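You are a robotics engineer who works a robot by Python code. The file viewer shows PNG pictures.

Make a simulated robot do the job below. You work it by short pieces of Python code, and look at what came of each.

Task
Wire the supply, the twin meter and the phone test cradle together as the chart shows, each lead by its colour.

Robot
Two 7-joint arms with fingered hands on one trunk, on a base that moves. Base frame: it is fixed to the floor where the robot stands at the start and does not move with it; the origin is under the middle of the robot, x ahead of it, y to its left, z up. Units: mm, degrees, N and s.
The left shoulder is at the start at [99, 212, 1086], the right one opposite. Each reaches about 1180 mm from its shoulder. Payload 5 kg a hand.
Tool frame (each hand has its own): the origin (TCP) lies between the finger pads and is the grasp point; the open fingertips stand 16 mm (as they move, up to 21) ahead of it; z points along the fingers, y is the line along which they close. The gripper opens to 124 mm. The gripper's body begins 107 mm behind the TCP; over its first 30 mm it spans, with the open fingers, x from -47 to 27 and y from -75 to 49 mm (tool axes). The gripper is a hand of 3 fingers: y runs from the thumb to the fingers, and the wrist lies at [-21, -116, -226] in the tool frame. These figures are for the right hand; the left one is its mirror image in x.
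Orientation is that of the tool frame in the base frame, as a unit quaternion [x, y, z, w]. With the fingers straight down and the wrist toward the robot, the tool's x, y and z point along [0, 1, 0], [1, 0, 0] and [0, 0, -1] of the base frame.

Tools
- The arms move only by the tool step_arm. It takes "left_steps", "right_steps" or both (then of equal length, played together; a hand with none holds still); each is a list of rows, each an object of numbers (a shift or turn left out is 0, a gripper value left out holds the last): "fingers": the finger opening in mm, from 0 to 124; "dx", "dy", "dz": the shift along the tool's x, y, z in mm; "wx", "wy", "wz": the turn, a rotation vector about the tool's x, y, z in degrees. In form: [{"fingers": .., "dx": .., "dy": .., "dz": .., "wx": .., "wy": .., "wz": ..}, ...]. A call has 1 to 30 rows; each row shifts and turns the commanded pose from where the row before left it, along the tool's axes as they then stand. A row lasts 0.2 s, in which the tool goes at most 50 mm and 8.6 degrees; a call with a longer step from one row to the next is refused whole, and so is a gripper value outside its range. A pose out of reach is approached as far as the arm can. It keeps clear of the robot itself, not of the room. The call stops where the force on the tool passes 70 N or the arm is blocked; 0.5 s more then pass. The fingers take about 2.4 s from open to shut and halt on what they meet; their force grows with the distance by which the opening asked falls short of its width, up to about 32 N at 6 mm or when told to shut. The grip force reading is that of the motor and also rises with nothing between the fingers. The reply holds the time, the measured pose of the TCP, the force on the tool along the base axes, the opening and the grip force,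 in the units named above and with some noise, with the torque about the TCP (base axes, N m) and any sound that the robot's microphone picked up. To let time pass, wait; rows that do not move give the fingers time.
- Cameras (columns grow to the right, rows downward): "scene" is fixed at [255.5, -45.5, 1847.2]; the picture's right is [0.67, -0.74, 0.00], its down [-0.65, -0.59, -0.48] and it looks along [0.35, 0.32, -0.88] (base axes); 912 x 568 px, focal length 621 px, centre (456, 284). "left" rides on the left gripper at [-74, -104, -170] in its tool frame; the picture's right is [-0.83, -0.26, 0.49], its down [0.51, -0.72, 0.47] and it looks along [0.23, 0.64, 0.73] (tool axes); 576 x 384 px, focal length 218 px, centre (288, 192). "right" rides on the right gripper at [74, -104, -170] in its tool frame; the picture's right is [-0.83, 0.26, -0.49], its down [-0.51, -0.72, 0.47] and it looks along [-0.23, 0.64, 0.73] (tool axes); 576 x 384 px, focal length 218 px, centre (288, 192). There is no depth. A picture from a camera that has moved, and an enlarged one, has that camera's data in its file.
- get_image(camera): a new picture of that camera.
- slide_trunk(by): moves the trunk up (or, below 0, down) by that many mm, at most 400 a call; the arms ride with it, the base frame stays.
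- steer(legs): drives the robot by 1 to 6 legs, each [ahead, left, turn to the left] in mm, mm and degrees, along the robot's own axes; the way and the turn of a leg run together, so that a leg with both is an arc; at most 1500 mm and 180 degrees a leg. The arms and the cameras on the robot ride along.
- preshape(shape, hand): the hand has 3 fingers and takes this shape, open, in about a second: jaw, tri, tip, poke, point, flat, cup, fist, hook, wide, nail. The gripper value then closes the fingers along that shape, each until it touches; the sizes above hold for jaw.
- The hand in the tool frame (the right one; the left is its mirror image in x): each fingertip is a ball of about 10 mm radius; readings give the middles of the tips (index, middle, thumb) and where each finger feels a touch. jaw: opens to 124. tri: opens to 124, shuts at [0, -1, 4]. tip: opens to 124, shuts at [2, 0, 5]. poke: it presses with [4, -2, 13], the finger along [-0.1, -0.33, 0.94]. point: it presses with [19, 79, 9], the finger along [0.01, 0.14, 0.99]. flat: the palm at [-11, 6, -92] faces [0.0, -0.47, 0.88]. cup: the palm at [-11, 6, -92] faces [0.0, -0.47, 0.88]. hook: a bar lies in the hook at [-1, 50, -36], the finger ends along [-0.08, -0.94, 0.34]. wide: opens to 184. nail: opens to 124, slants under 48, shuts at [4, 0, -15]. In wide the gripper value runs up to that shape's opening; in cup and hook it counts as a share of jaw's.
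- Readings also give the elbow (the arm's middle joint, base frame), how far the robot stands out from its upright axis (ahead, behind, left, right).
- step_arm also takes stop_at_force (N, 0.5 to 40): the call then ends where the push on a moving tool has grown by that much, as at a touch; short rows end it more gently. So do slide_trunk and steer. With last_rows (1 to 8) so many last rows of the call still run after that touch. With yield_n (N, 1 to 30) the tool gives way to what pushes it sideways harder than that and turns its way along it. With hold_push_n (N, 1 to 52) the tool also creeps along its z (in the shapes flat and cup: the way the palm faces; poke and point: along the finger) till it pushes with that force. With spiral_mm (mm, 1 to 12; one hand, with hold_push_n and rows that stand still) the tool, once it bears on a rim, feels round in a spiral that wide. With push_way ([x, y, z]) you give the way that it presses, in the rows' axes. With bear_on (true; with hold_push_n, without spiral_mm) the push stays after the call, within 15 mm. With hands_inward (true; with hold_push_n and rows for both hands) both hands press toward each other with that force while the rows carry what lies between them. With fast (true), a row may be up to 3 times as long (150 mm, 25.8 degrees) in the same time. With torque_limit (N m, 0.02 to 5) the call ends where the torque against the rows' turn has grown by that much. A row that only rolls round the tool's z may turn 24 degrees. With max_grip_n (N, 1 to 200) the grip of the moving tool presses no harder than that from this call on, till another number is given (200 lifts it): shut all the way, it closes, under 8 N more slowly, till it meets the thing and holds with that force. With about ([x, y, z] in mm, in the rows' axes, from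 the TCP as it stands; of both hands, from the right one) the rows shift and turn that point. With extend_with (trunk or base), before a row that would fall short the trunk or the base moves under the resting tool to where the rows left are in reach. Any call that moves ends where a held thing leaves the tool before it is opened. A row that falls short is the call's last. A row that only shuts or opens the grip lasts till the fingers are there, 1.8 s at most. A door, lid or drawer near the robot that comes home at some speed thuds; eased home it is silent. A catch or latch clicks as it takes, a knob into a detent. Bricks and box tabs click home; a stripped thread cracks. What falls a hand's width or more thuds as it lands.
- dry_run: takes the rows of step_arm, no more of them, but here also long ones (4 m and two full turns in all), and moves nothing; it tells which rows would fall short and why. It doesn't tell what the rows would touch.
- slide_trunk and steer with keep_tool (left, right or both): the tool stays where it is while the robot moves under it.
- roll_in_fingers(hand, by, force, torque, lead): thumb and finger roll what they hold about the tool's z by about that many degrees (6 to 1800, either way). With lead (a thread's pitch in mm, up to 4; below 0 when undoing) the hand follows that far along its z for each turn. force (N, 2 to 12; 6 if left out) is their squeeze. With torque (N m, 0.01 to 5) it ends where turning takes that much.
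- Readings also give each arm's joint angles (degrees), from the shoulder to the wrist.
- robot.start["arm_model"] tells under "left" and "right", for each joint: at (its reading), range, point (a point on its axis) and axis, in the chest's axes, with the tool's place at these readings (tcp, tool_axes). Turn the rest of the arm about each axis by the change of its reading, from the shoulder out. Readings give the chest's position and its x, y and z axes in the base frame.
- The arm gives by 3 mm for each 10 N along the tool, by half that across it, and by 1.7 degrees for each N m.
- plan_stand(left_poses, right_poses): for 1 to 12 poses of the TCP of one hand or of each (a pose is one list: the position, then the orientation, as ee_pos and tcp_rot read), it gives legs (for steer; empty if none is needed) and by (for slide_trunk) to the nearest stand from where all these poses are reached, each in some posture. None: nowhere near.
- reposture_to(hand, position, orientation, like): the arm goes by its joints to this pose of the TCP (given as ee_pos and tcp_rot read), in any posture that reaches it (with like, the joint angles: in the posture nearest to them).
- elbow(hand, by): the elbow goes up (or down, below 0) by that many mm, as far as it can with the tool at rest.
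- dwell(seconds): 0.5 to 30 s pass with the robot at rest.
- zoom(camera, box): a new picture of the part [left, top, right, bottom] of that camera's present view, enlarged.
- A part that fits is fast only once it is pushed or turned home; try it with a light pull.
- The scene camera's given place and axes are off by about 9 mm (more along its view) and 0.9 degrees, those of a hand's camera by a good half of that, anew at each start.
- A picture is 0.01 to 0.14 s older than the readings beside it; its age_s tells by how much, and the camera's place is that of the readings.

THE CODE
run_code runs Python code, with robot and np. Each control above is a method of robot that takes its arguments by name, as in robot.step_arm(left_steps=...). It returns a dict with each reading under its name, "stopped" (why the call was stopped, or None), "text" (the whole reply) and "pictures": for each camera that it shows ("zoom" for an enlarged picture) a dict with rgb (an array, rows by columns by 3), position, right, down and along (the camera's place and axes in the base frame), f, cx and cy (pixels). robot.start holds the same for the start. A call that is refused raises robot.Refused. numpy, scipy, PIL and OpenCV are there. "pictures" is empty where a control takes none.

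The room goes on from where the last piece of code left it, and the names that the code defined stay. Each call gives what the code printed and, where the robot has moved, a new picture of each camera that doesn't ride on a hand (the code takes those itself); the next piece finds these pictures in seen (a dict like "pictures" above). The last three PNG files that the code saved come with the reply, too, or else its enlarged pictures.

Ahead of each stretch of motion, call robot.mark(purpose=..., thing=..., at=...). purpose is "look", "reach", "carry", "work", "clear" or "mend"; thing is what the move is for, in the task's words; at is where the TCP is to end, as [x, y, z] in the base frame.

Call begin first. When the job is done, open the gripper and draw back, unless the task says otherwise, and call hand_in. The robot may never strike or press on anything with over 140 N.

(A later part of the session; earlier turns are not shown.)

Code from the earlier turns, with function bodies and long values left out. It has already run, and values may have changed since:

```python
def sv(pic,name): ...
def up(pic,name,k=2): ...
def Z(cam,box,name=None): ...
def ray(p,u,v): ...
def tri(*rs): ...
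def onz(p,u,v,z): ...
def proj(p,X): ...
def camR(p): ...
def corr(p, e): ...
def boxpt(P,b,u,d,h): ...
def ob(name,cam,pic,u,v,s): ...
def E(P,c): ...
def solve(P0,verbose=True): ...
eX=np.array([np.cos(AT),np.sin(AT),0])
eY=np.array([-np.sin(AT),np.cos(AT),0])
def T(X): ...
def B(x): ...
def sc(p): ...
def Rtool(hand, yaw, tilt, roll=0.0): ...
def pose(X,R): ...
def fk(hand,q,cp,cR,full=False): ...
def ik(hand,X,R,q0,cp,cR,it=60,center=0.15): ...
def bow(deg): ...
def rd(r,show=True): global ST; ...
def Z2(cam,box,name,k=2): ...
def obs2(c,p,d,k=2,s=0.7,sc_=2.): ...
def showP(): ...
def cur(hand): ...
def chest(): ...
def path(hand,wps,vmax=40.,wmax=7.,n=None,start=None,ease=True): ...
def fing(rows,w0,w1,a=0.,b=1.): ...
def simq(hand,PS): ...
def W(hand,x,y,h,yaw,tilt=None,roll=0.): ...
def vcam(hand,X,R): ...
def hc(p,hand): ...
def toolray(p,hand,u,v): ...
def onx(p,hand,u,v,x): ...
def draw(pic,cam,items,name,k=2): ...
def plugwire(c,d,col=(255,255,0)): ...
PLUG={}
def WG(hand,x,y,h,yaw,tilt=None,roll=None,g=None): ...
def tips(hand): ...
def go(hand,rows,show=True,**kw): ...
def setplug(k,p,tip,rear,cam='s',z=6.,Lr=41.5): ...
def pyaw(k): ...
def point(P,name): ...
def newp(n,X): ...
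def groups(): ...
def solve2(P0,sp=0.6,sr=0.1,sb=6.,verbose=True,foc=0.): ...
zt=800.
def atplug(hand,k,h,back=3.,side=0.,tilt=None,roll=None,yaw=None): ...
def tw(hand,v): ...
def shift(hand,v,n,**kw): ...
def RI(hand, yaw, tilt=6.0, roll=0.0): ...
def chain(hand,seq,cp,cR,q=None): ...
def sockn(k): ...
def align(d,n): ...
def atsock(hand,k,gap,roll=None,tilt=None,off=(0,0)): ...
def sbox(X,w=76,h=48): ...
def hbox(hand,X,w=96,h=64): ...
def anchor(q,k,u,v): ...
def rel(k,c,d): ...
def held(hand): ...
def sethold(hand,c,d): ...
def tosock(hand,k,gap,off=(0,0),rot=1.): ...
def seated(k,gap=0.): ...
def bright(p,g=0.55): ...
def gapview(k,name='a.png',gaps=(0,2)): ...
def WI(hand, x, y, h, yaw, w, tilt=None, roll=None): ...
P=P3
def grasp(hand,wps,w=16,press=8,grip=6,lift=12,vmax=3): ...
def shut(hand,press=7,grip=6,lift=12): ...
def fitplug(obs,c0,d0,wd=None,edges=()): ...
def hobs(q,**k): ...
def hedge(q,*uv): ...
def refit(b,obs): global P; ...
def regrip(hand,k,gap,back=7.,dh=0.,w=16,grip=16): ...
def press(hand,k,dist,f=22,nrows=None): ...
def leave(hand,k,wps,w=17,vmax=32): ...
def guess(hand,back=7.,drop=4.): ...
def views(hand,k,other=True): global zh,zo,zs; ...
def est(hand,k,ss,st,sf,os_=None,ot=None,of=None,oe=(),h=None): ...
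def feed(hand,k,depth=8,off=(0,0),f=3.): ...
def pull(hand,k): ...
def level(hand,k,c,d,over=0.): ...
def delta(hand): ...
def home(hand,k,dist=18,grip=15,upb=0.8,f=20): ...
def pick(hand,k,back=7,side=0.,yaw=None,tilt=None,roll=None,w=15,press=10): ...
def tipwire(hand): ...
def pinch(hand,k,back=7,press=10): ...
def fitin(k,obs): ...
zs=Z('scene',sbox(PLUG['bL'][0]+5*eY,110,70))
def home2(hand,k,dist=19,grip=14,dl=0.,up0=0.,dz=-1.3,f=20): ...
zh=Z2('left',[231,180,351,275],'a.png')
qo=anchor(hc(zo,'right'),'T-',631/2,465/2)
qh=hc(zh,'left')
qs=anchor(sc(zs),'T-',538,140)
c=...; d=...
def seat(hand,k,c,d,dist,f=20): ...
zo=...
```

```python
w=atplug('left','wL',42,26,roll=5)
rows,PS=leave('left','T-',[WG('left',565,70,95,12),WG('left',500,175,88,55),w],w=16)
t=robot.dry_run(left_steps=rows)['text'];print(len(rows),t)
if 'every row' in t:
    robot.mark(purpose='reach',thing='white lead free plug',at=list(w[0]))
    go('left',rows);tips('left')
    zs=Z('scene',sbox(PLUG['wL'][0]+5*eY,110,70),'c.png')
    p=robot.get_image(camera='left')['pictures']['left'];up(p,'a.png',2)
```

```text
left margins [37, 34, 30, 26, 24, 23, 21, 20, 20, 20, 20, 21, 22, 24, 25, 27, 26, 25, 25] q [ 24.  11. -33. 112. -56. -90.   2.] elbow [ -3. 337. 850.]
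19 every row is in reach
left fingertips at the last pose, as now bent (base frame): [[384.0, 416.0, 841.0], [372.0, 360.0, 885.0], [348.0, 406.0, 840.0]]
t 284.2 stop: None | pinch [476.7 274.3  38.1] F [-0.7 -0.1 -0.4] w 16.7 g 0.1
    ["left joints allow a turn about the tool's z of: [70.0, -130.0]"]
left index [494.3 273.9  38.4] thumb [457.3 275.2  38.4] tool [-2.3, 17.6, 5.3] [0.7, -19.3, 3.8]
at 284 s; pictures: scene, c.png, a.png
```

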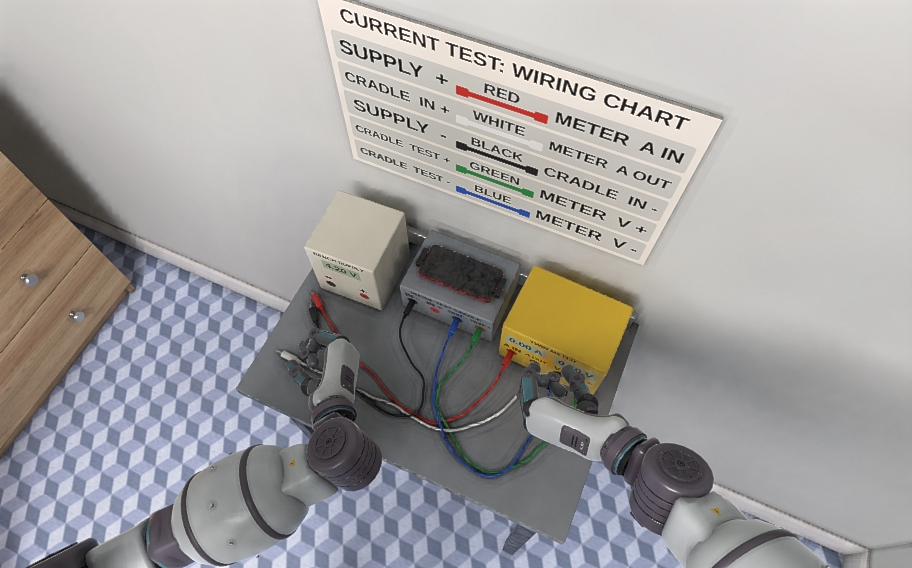

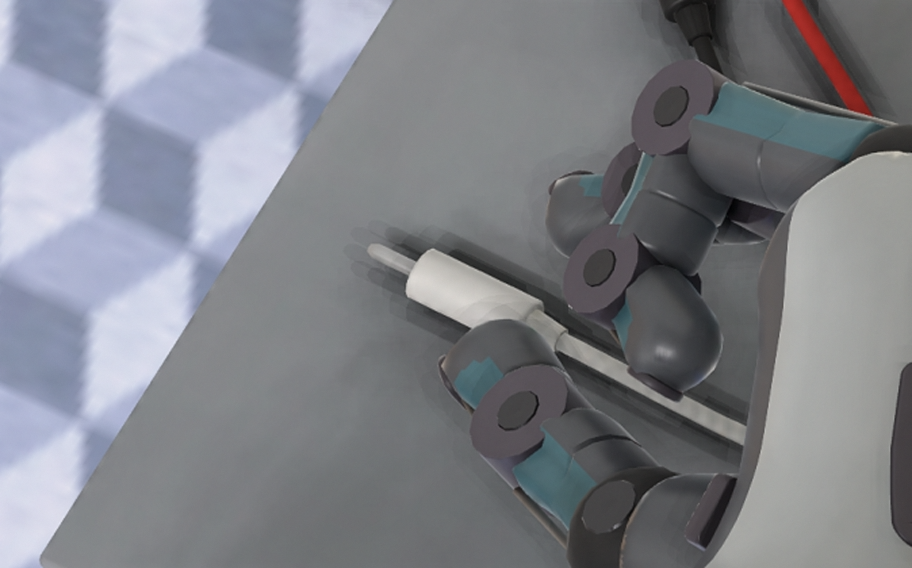

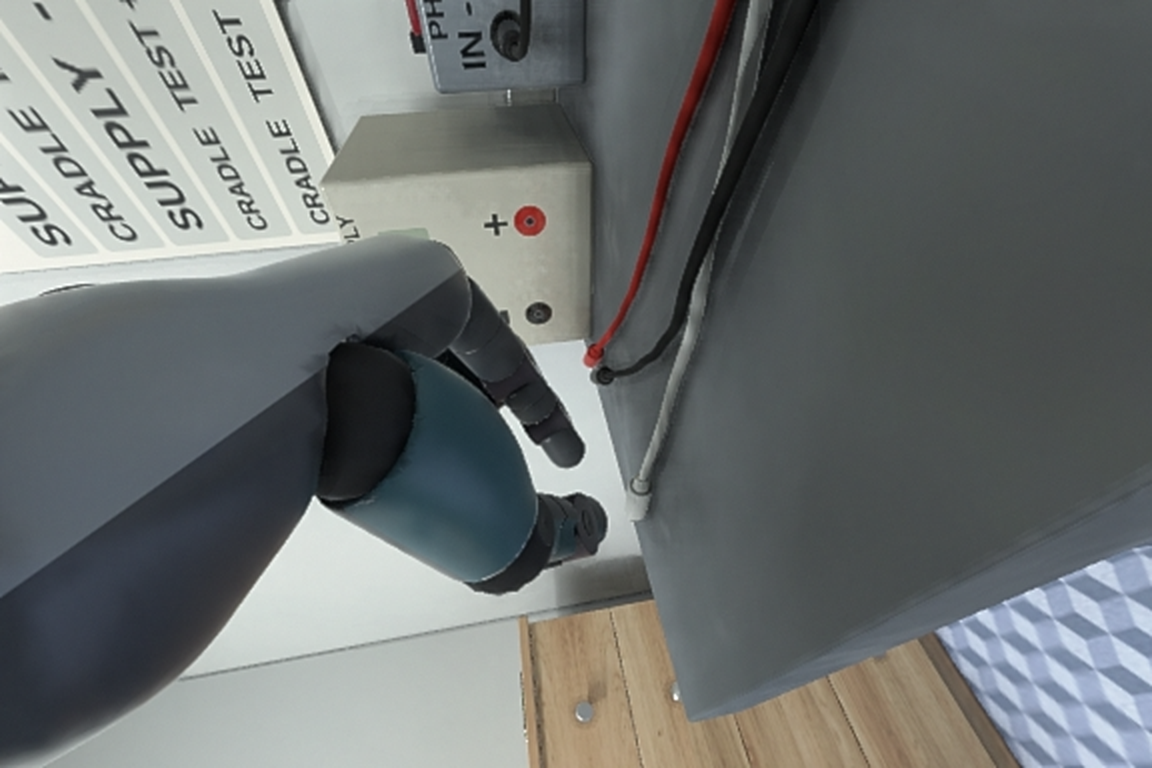

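```python
setplug('wL',zs,(368,249),(531,322))
def pick2(hand,k,back=7,side=0.,roll=5,w=15,yaw=None,press=16,name=None):
    robot.mark(purpose='reach',thing=name or 'plug '+k,at=list(atplug(hand,k,10,back,side,None,roll,yaw)[0]))
    X,R=atplug(hand,k,24,back+1,side,None,roll,yaw)
    rows,PS=path(hand,[(X,R)],vmax=10,ease=False)
    r2,_=path(hand,[atplug(hand,k,18,back,side,None,roll,yaw),atplug(hand,k,3,back,side,None,roll,yaw)],vmax=3.5,ease=False,start=(X,R))
    rows+=r2
    for x in rows: x['fingers']=w
    r=go(hand,rows,stop_at_force=7);tips(hand)
    return pinch(hand,k,back=back,press=press)
ok=pick2('left','wL',name='white lead free plug')
zs=Z('scene',sbox(PLUG['wL'][0]+5*eY,110,70))
draw(zs,'scene',tipwire('left')+(plugwire(*held('left')) if ok else []),'c.png',1)
zh=Z2('left',[231,180,351,275],'a.png')
```

```text
wL [477.8 299.7   6. ] yaw 89.0 len 41.6
t 287.3 stop: stopped in row 10 (left hand): the force on the tool changed by as much as was asked; the commanded pose now lies on the row's line, as far along as the tool got | pinch [477.8 292.    8.9] F [-0.6 -0.1  3.3] w 13.7 g 0.0
    ["left joints allow a turn about the tool's z of: [80.0, -130.0]", "stopped in row 10 (left hand): the force on the tool changed by as much as was asked; the commanded pose now lies on the row's line, as far along as the tool got", 'left_touch: [-, -, [-3.9, -23.7, 15.7]]']
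left index [494.7 292.3   9.3] thumb [458.4 293.2  10.2] tool [-1.9, 16.8, 5.6] [1.8, -19.3, 3.7]
t 289.0 stop: None | pinch [479.1 290.6   8. ] F [ 1.  -1.9 16.2] w 0.5 g 6.4
    ["left joints allow a turn about the tool's z of: [210.0, -130.0]", 'left_mean force: [0.14, -1.28, 13.7]', 'left_touch: [[-5.0, 15.2, 14.1], -, [-2.0, -4.9, 6.6]]']
left index [494.7 292.4   8. ] thumb [466.6 291.8   9.6] tool [-1.5, 15.5, 7.2] [1.7, -12.3, 3.9]
t 289.9 stop: None | pinch [477.8 291.6  14.9] F [ 1.3 -0.2 -0.7] w 1.3 g 3.0
    ["left joints allow a turn about the tool's z of: [80.0, -130.0]", 'left_touch: [[-4.9, 6.5, 7.2], -, [-1.8, -5.3, 5.5]]']
left index [491.2 292.7  14. ] thumb [463.1 293.2  17.3] tool [-2.4, 13.2, 6.7] [2.7, -14.4, 3.9]
held True
at 290 s; pictures: scene, c.png, a.png
```

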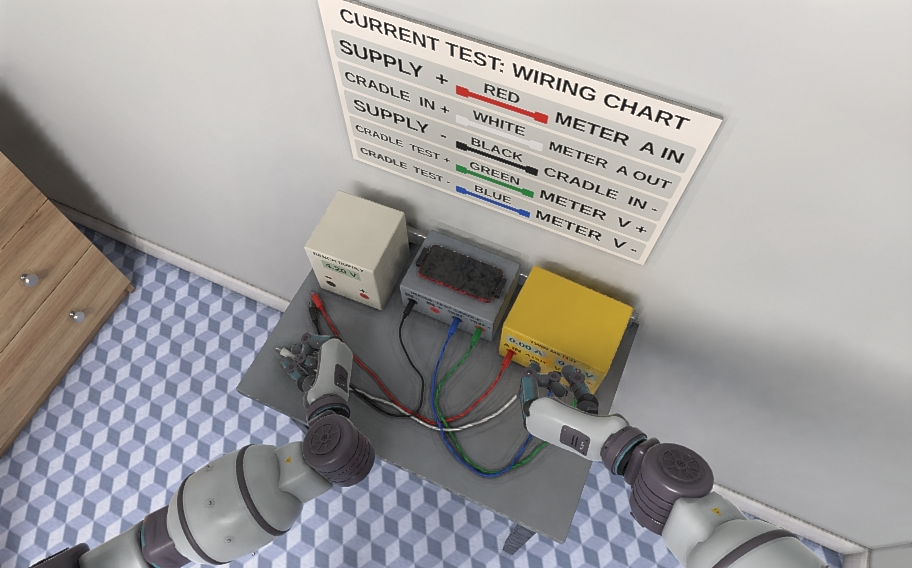

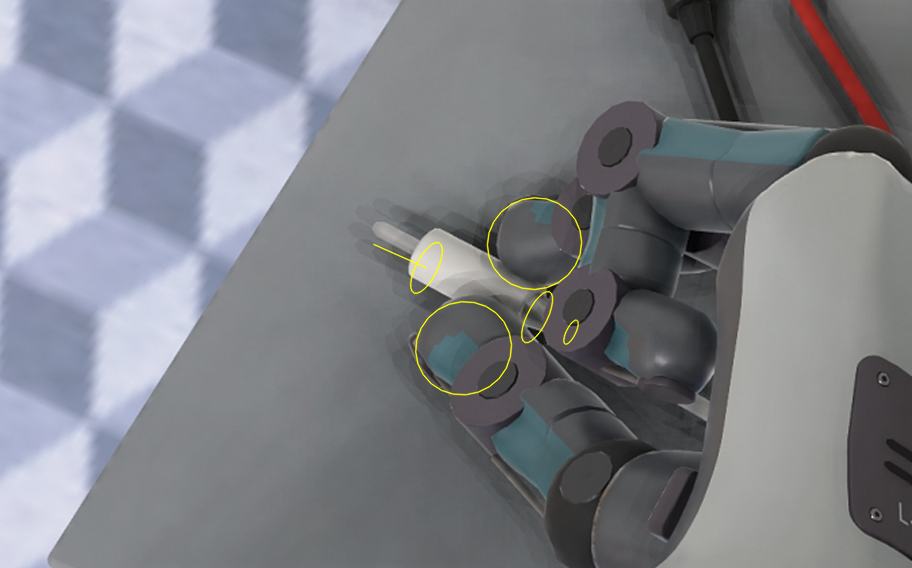

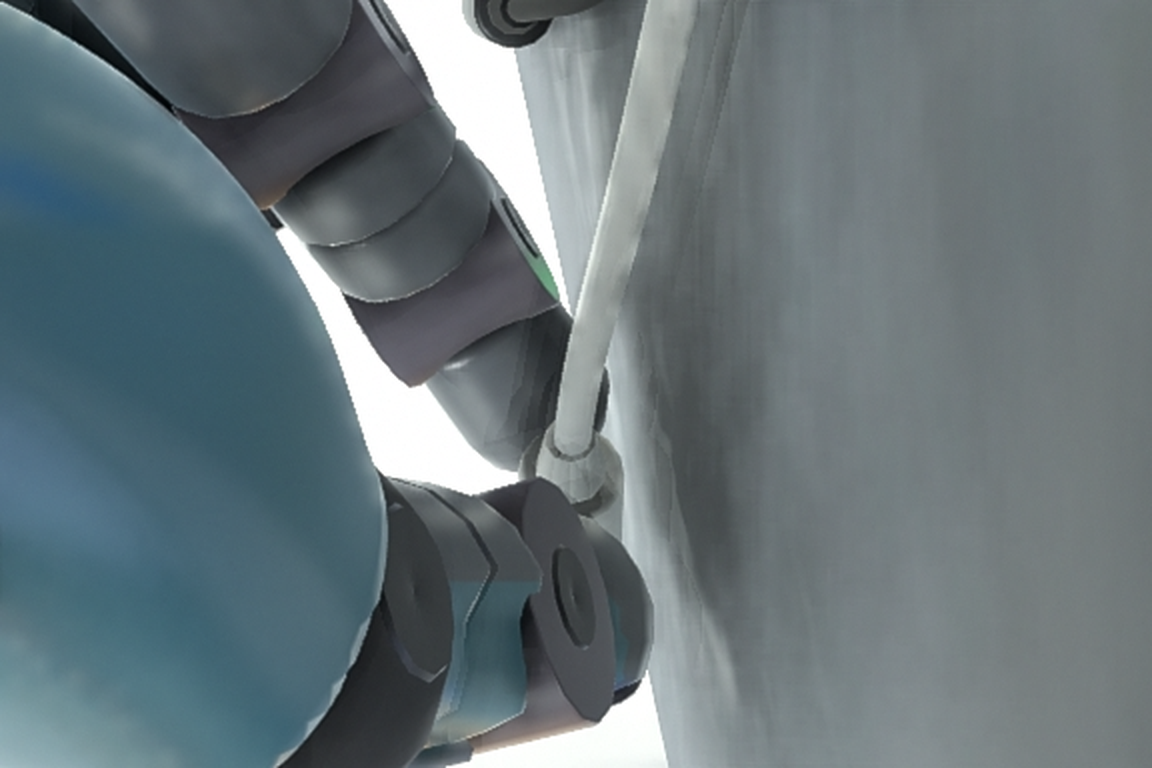

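```python
w=atsock('left','IN+',8,roll=4,off=(0.,3.))
rows,PS=path('left',[WG('left',455,275,50,86),WG('left',420,215,90,68),WG('left',440,140,100,36),WG('left',525,102,76,10),WG('left',578,93,56,0),w],vmax=26,wmax=6.5)
simq('left',PS);print(len(rows));t=robot.dry_run(left_steps=rows)['text'];print(t)
if 'every row' in t:
    robot.mark(purpose='carry',thing='white lead plug to CRADLE IN +',at=list(w[0]))
    r=go('left',[{'fingers':0}]+rows,max_grip_n=10);tips('left')
    views('left','IN+')
```

```text
left margins [21, 21, 21, 23, 21, 18, 15, 14, 12, 11, 11, 10, 11, 13, 16, 19, 22, 25, 29, 31, 34, 36] q [ 51.  42. -60. 108.  20. -22. -38.] elbow [ 139.  561. 1008.]
22
every row is in reach
left fingertips at the last pose, as now bent (base frame): [[550.0, 267.0, 845.0], [491.0, 270.0, 895.0], [543.0, 294.0, 849.0]]
t 294.9 stop: None | pinch [606.7  92.2  46.9] F [ 0.   0.  -0.1] w 1.3 g 4.5
    ["left joints allow a turn about the tool's z of: [230.0, -100.0]", 'left_touch: [[-3.6, 5.5, 7.4], -, [-2.0, -5.7, 5.6]]']
left index [607.8  78.9  45.7] thumb [607.2 104.7  47.9] tool [-2.4, 13.2, 6.7] [0.6, -12.4, 3.8]
at 295 s; pictures: scene, a.png, b.png, c.png
```

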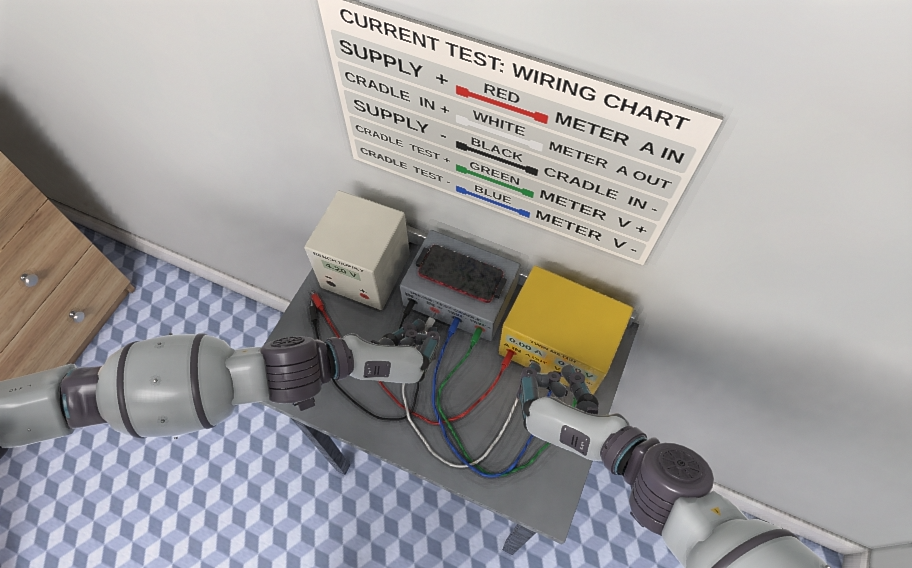

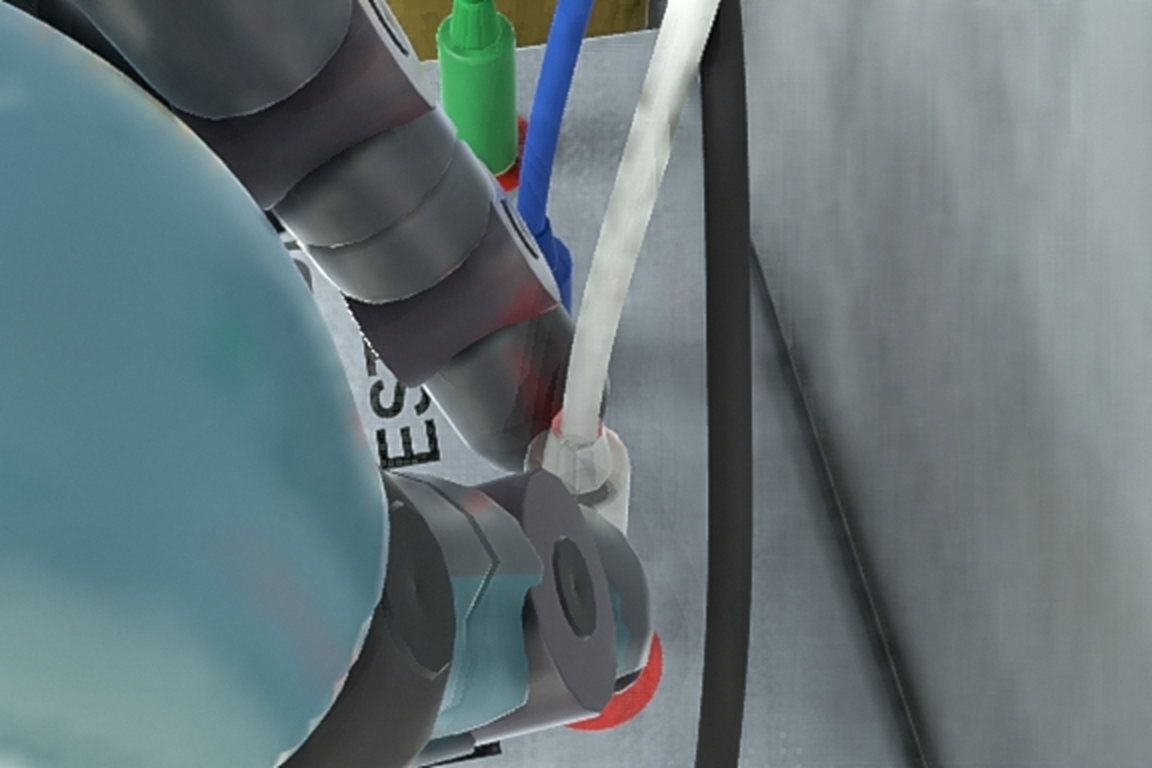

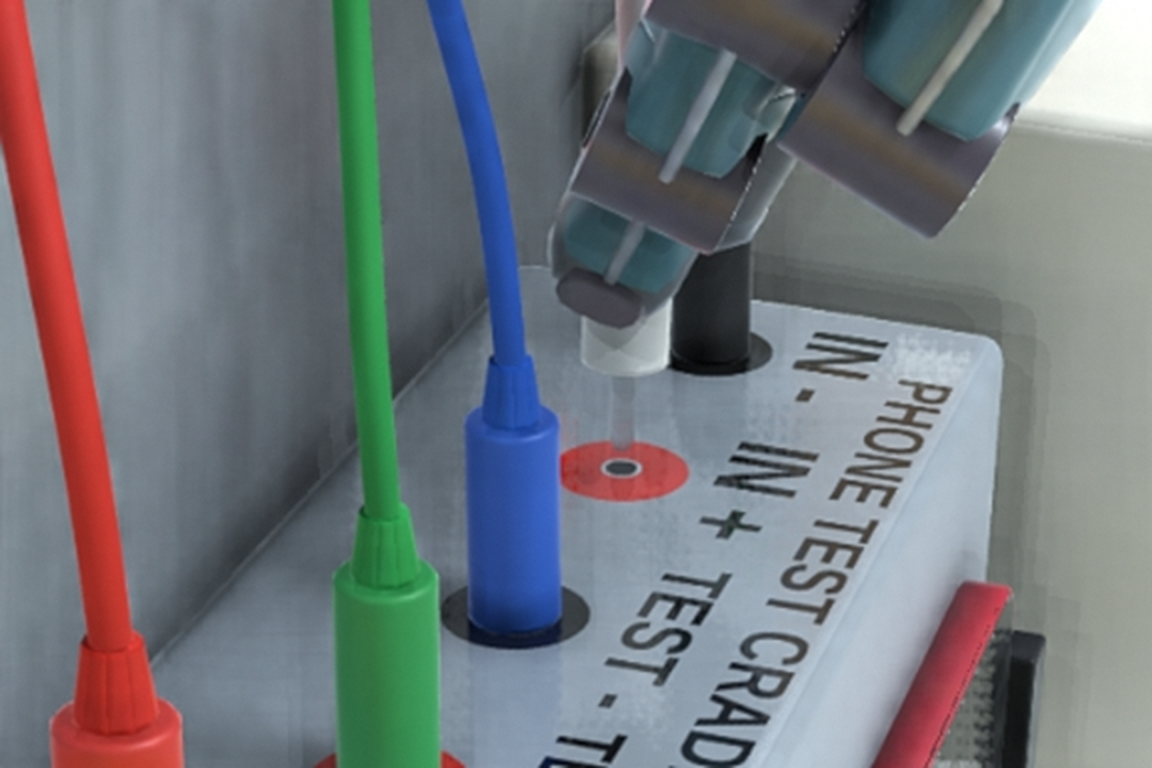

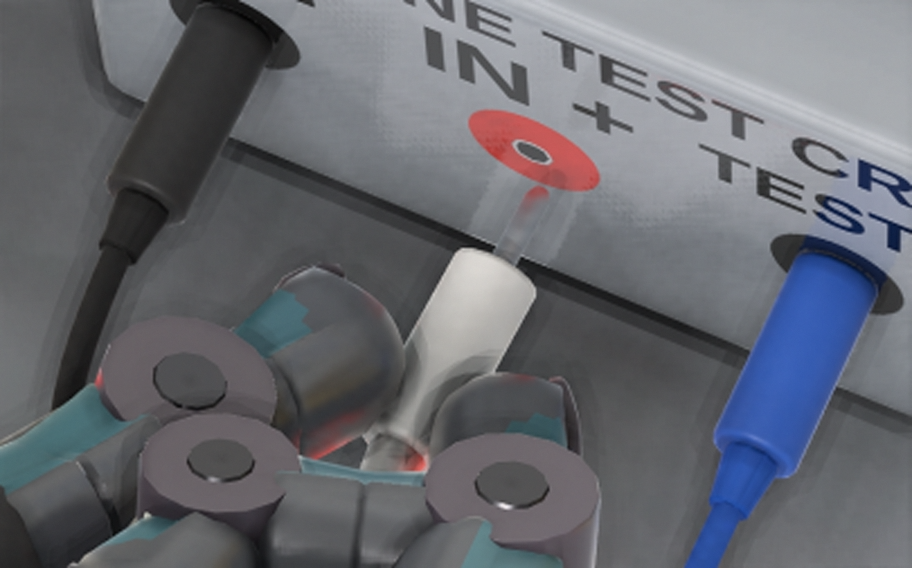

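```python
c,d=est('left','IN+',(532,152),(542,189),(497,274),(621,467),(621,447),(625,357),h=dict(end=(581,430),rear=(577,467)))
t_=c+27.5*d-point(P,'IN+')
if np.linalg.norm(t_-sockn('IN+')*(t_@sockn('IN+')))<4.5:
    r=feed('left','IN+',depth=11,f=7)
    views('left','IN+')
```

```text
anchor px [ 1.3 -3. ] mm [ 0.2 -0.4]
anchor px [-2.5 -3. ] mm [-0.7 -0.9]
plug centre [616.1  90.4  41.6] tip [643.5  87.9  41.5] yaw -5.1 pitch -0.2 res [ 0.5  0.4 -1.4 -0.8 -0.1  0.5  0.   0.1 -0.1 -0.7  0.2 -1. ]
tip gap 4.9 left -3.9 up 1.1 | yaw -4.2 pitch -0.2
t 297.1 stop: None | pinch [619.9  92.5  46.4] F [-4.3 -0.2  0.6] w 1.5 g 10.2
    ["left joints allow a turn about the tool's z of: [230.0, -90.0]", 'left_touch: [[-4.6, 5.6, 6.9], -, [-3.0, -5.9, 4.5]]']
left index [621.9  79.2  45.2] thumb [620.5 105.1  47.2] tool [-2.4, 13.2, 6.7] [0.9, -12.5, 4.7]
tip gap -8.5 left -1.1 up 0.7 | yaw -0.5 pitch -0.2
at 297 s; pictures: scene, a.png, b.png, c.png
```

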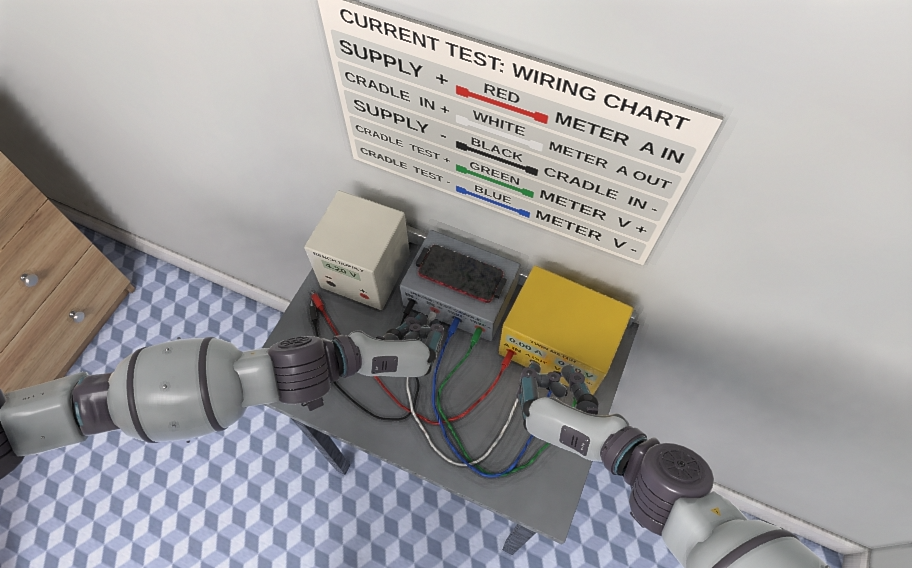

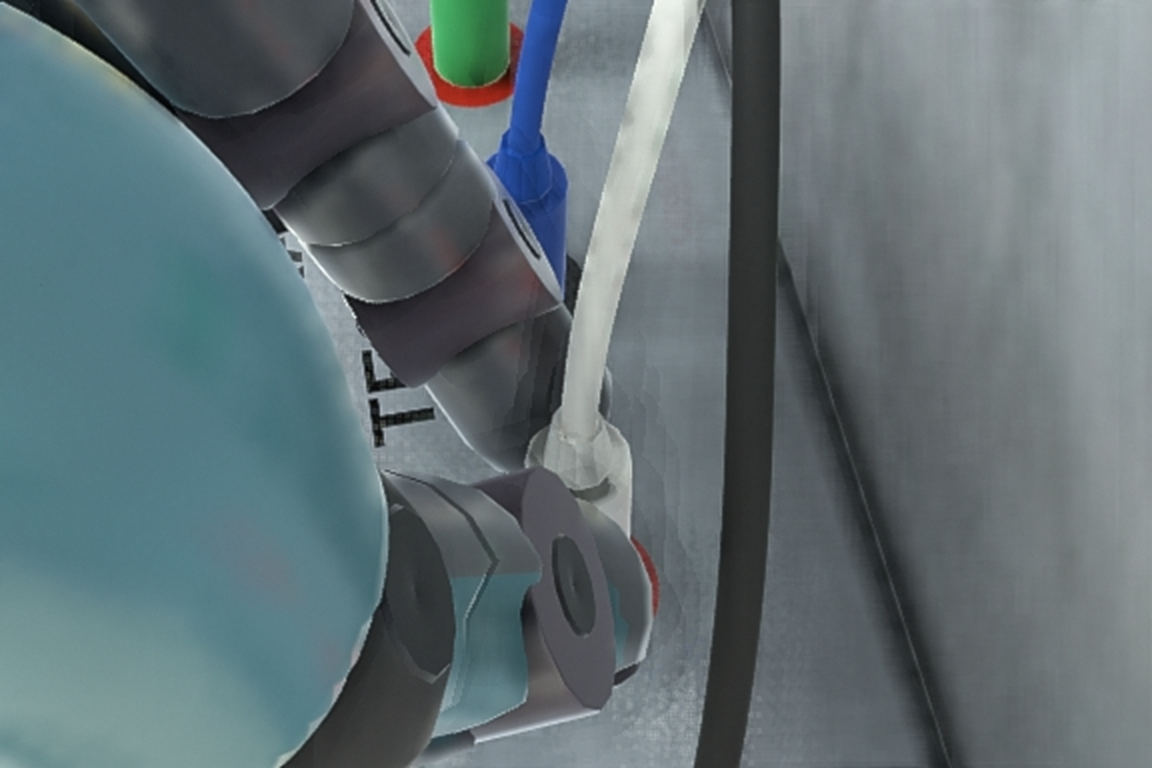

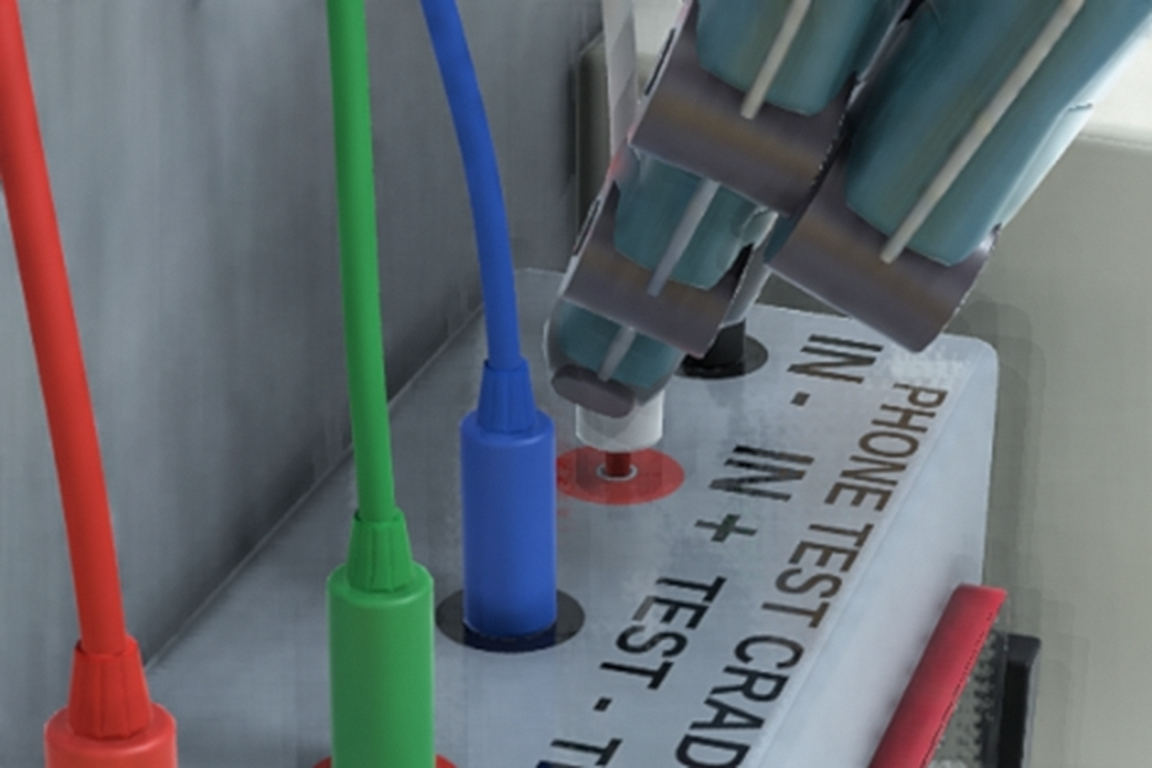

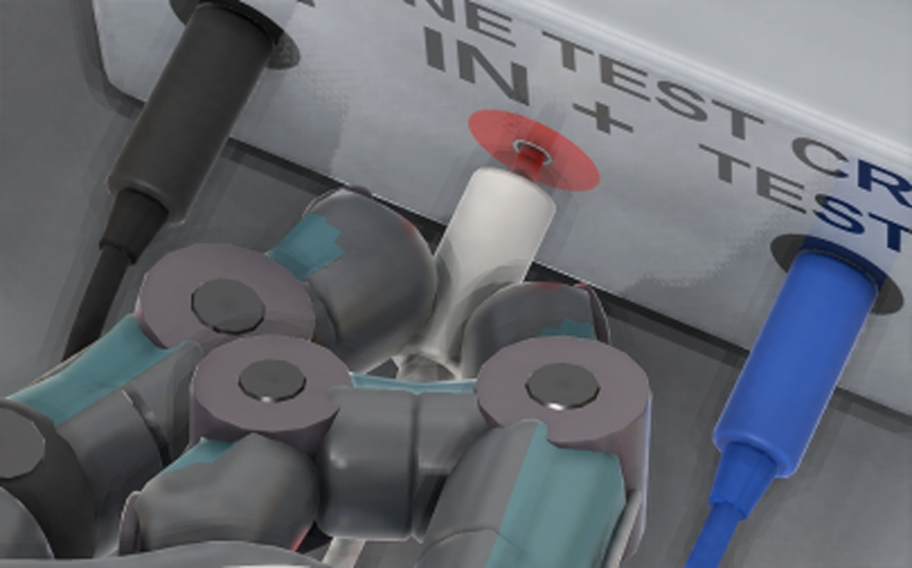

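```python
robot.mark(purpose='work',thing='white plug in IN +, grip at its middle for the push',at=list(B([620.7,92.3,zt+39.7])))
r=go('left',[{'fingers':16}]+shift('left',[-1.2,-0.2,-6.2],2,fingers=16));tips('left')
zh=Z2('left',[231,180,351,275],'a.png')
```

```text
t 299.1 stop: None | pinch [620.6  92.2  38.6] F [-0.1  0.9  0.4] w 16.8 g 0.1
    ["left joints allow a turn about the tool's z of: [230.0, -90.0]"]
left index [622.   74.4  39.2] thumb [619.5 111.7  38.8] tool [-1.5, 17.9, 5.2] [0.1, -19.4, 3.7]
at 299 s; pictures: scene, a.png
```

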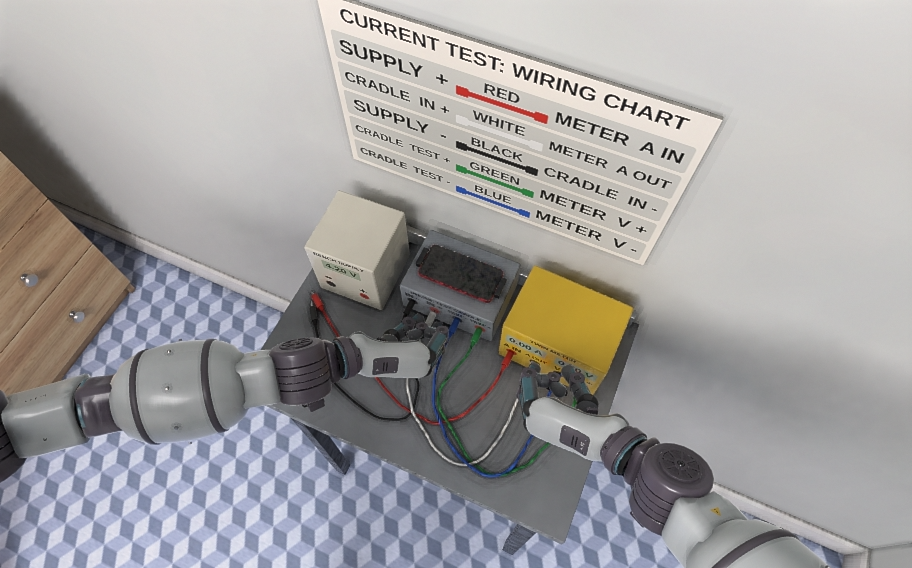

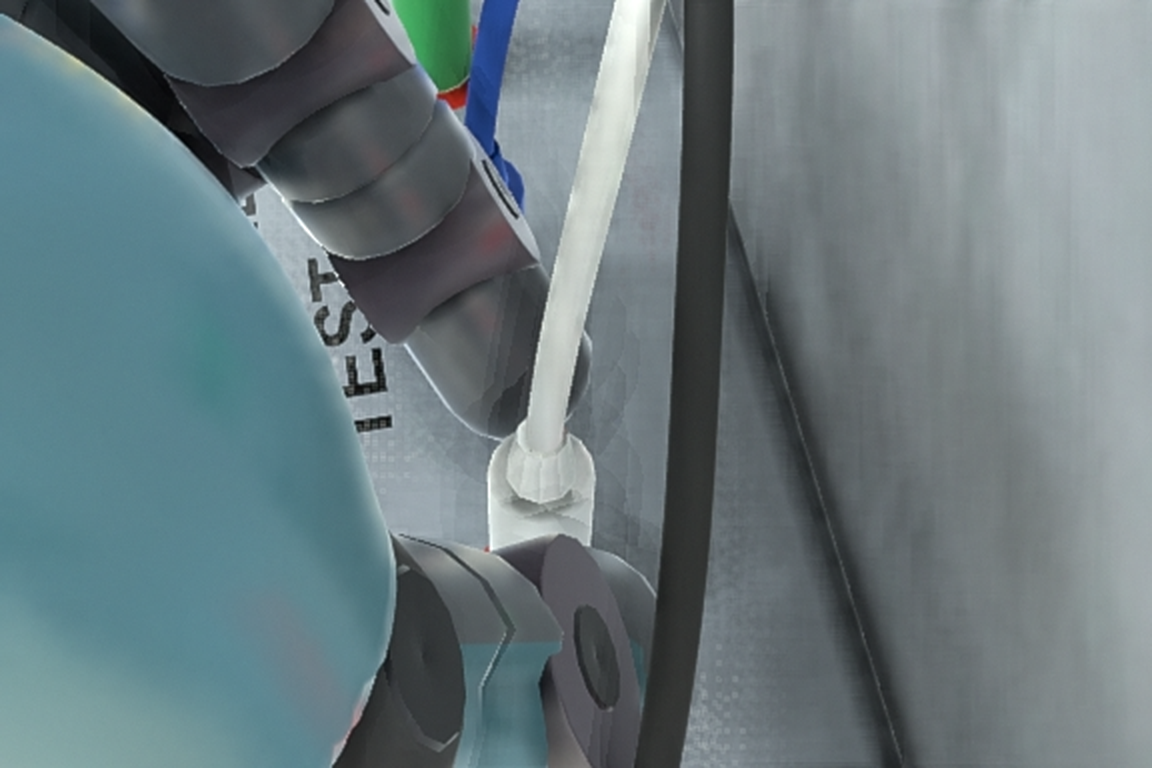

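```python
r=go('left',[{'fingers':0}],max_grip_n=16);tips('left')
views('left','IN+')
```

```text
t 300.4 stop: None | pinch [620.8  92.7  38.1] F [1.4 0.5 0.4] w 8.6 g 15.7
    ["left joints allow a turn about the tool's z of: [230.0, -90.0]", 'left_mean force: [0.21, 0.32, 0.03]', 'left_touch: [[-1.5, 6.9, 4.3], -, [-0.7, -5.6, 3.9]]']
left index [621.7  79.6  37.4] thumb [619.7 106.   38.7] tool [-2.5, 13.0, 5.5] [-0.1, -13.3, 3.4]
at 300 s; pictures: scene, a.png, b.png, c.png
```

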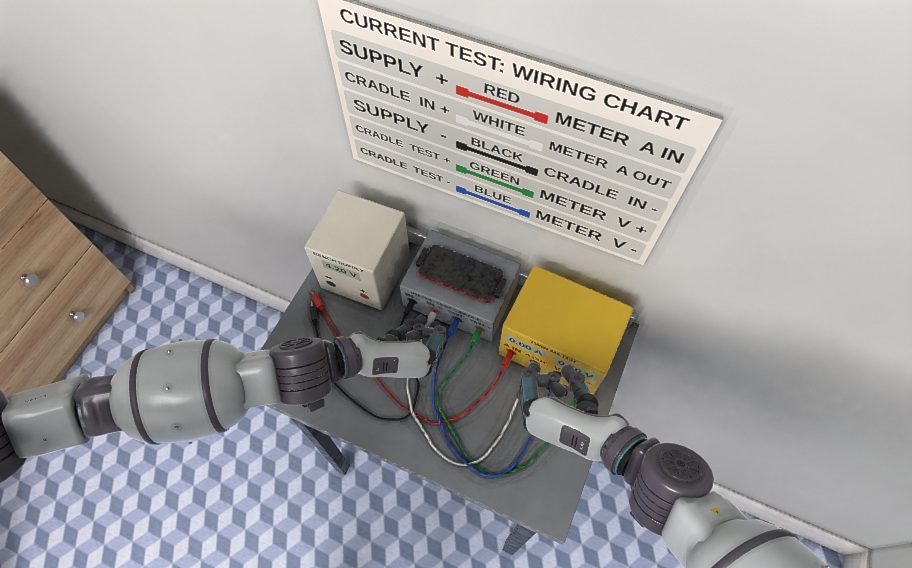

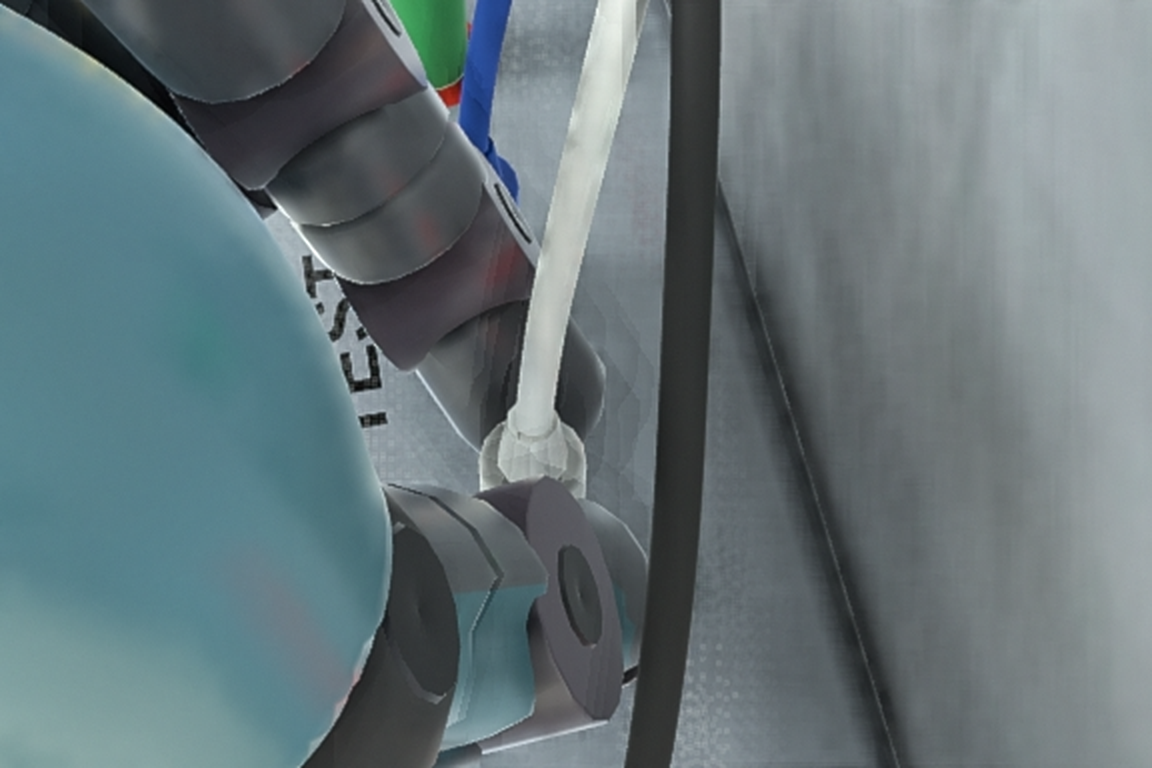

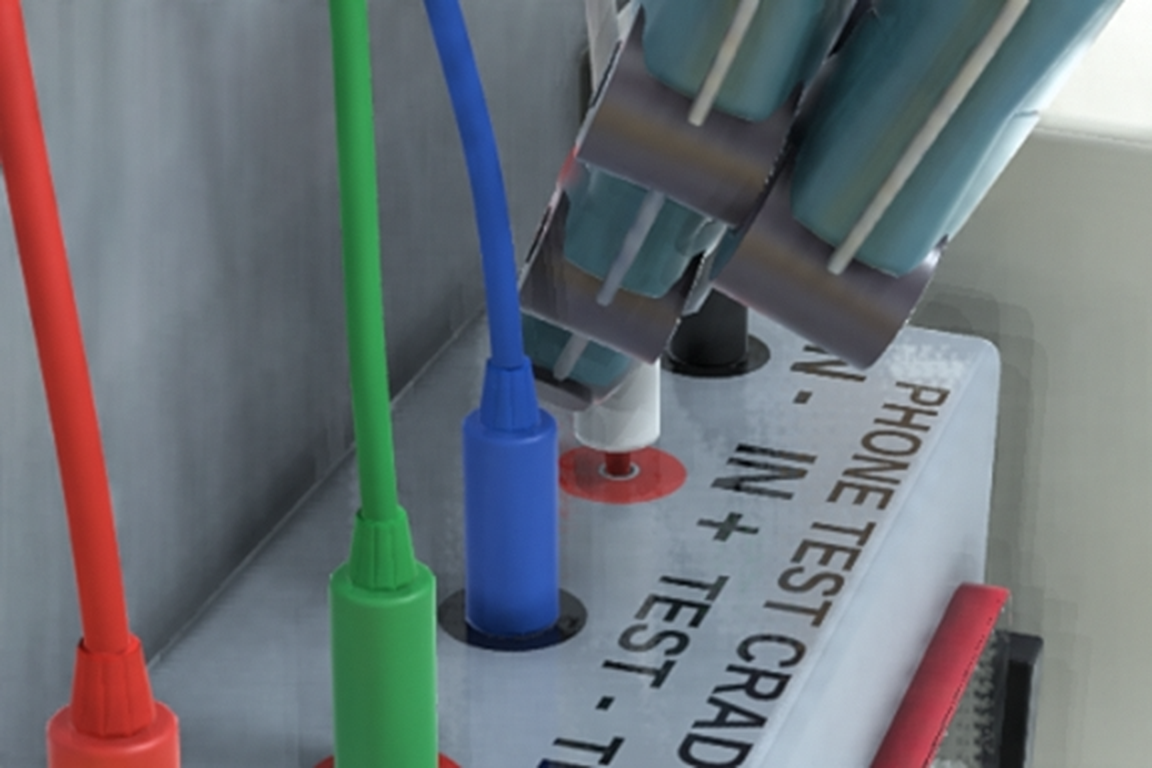

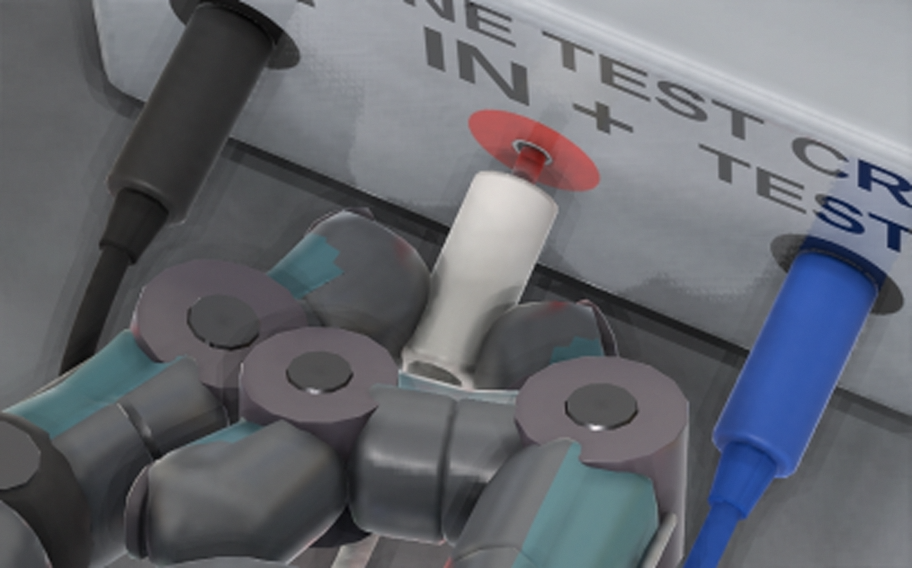

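```python
qo=anchor(hc(zo,'right'),'IN+',619/2,471/2);qh=hc(zh,'left');qs=anchor(sc(zs),'IN+',532,152)
c,d=fitin('IN+',[(qo,'front',617/2,433/2,2),(qs,'front',517,195,3),(qs,'rear',438,371,4),(qh,'end',535/2,423/2,3),(qh,'rear',532/2,460/2,3)])
sethold('left',c,d)
if abs(d[2])<0.15:
    ok=seat('left','IN+',c,d,15);print(ok)
    zo=Z2('right',hbox('right',point(P,'IN+')-15*eX,78,52),'b.png')
```

```text
anchor px [-2.3 -1.9] mm [-0.7 -0.5]
anchor px [ 1.3 -3. ] mm [ 0.2 -0.4]
gap 5.9 res [ 0.6  0.2 -0.9 -1.9 -2.5 -0.8 -0.2 -1.9  0.5 -1.9]
tip gap -7.6 left 0.1 up -0.0 | yaw 1.4 pitch -0.2
[628.6  91.6  40.5]
t 302.7 stop: None | pinch [630.   93.1  39. ] F [-15.4   4.2   1.3] w 9.4 g 16.1
    ["left joints allow a turn about the tool's z of: [230.0, -90.0]", 'heard: snap', 'left_touch: [[-3.4, 6.0, 4.8], -, [-2.2, -5.9, 4.3]]']
left index [629.6  81.2  37.9] thumb [628.5 107.2  39.3] tool [-3.3, 11.8, 4.9] [-0.6, -14.1, 2.9]
t 303.8 stop: None | pinch [627.5  92.4  38.1] F [ 5.6 -0.3  0.1] w 8.6 g 16.8
    ["left joints allow a turn about the tool's z of: [230.0, -90.0]", 'left_mean force: [4.51, 1.93, 0.58]', 'left_touch: [[-2.1, 5.3, 3.7], -, [-1.5, -5.7, 4.3]]']
True
at 304 s; pictures: scene, c.png, b.png
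```

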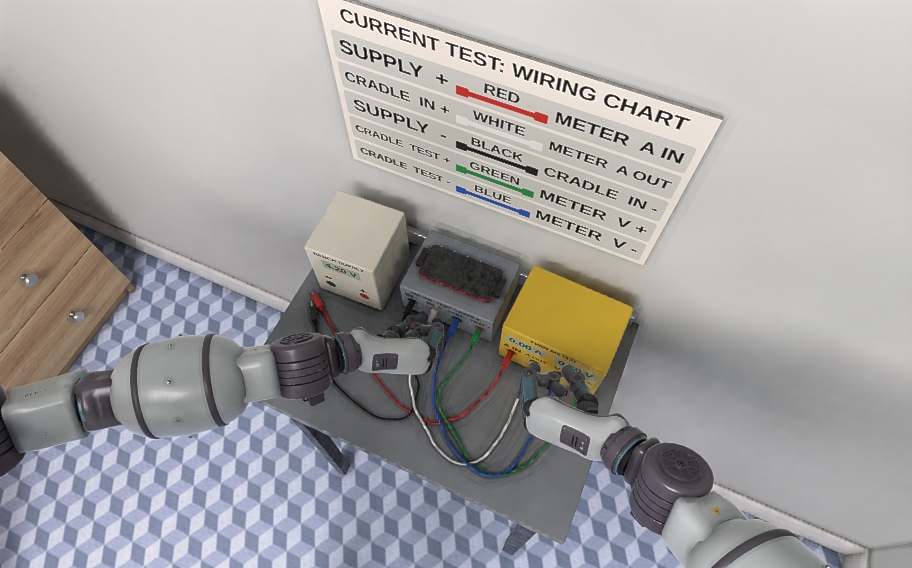

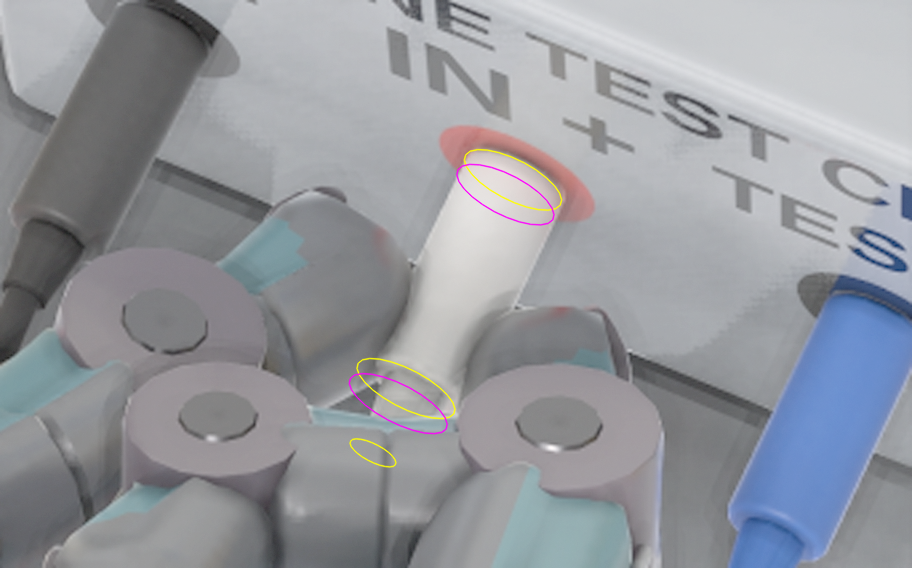

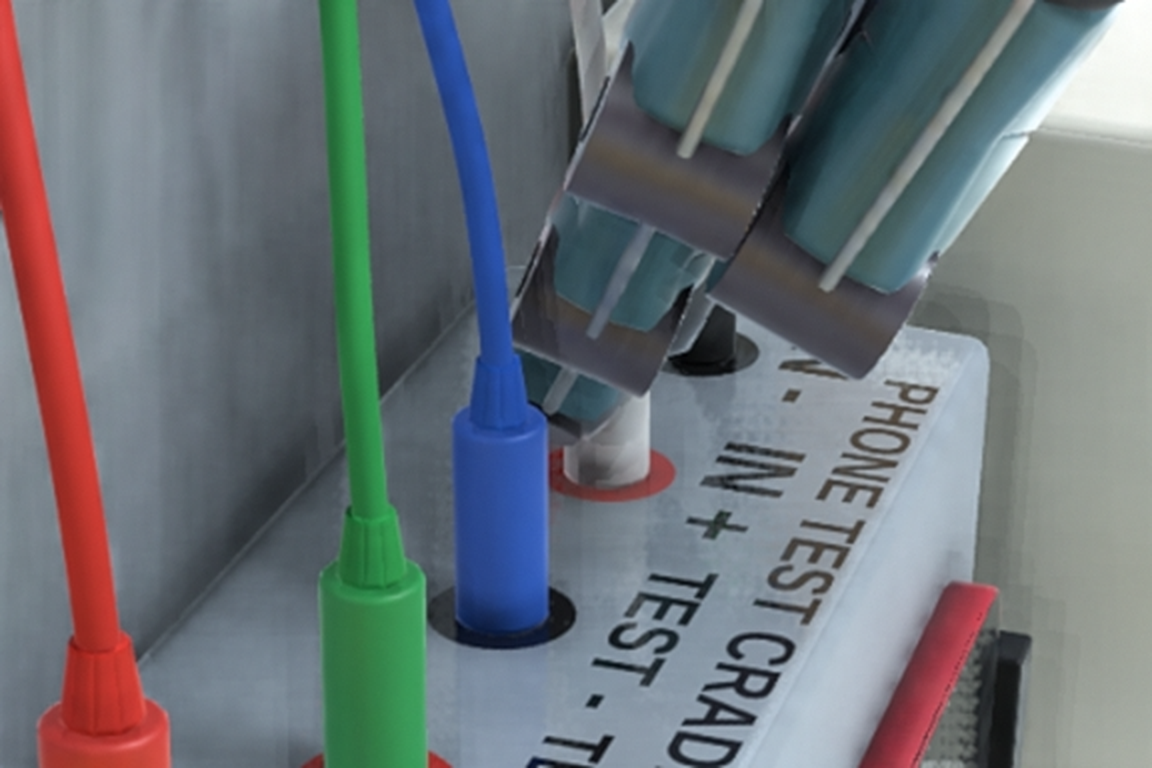

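```python
zs=Z('scene',sbox(B([585,285,806]),110,70),'c.png')
zr=Z2('right',hbox('right',B([580,280,806]),78,52),'b.png')
```

```text
at 304 s; pictures: c.png, b.png
```

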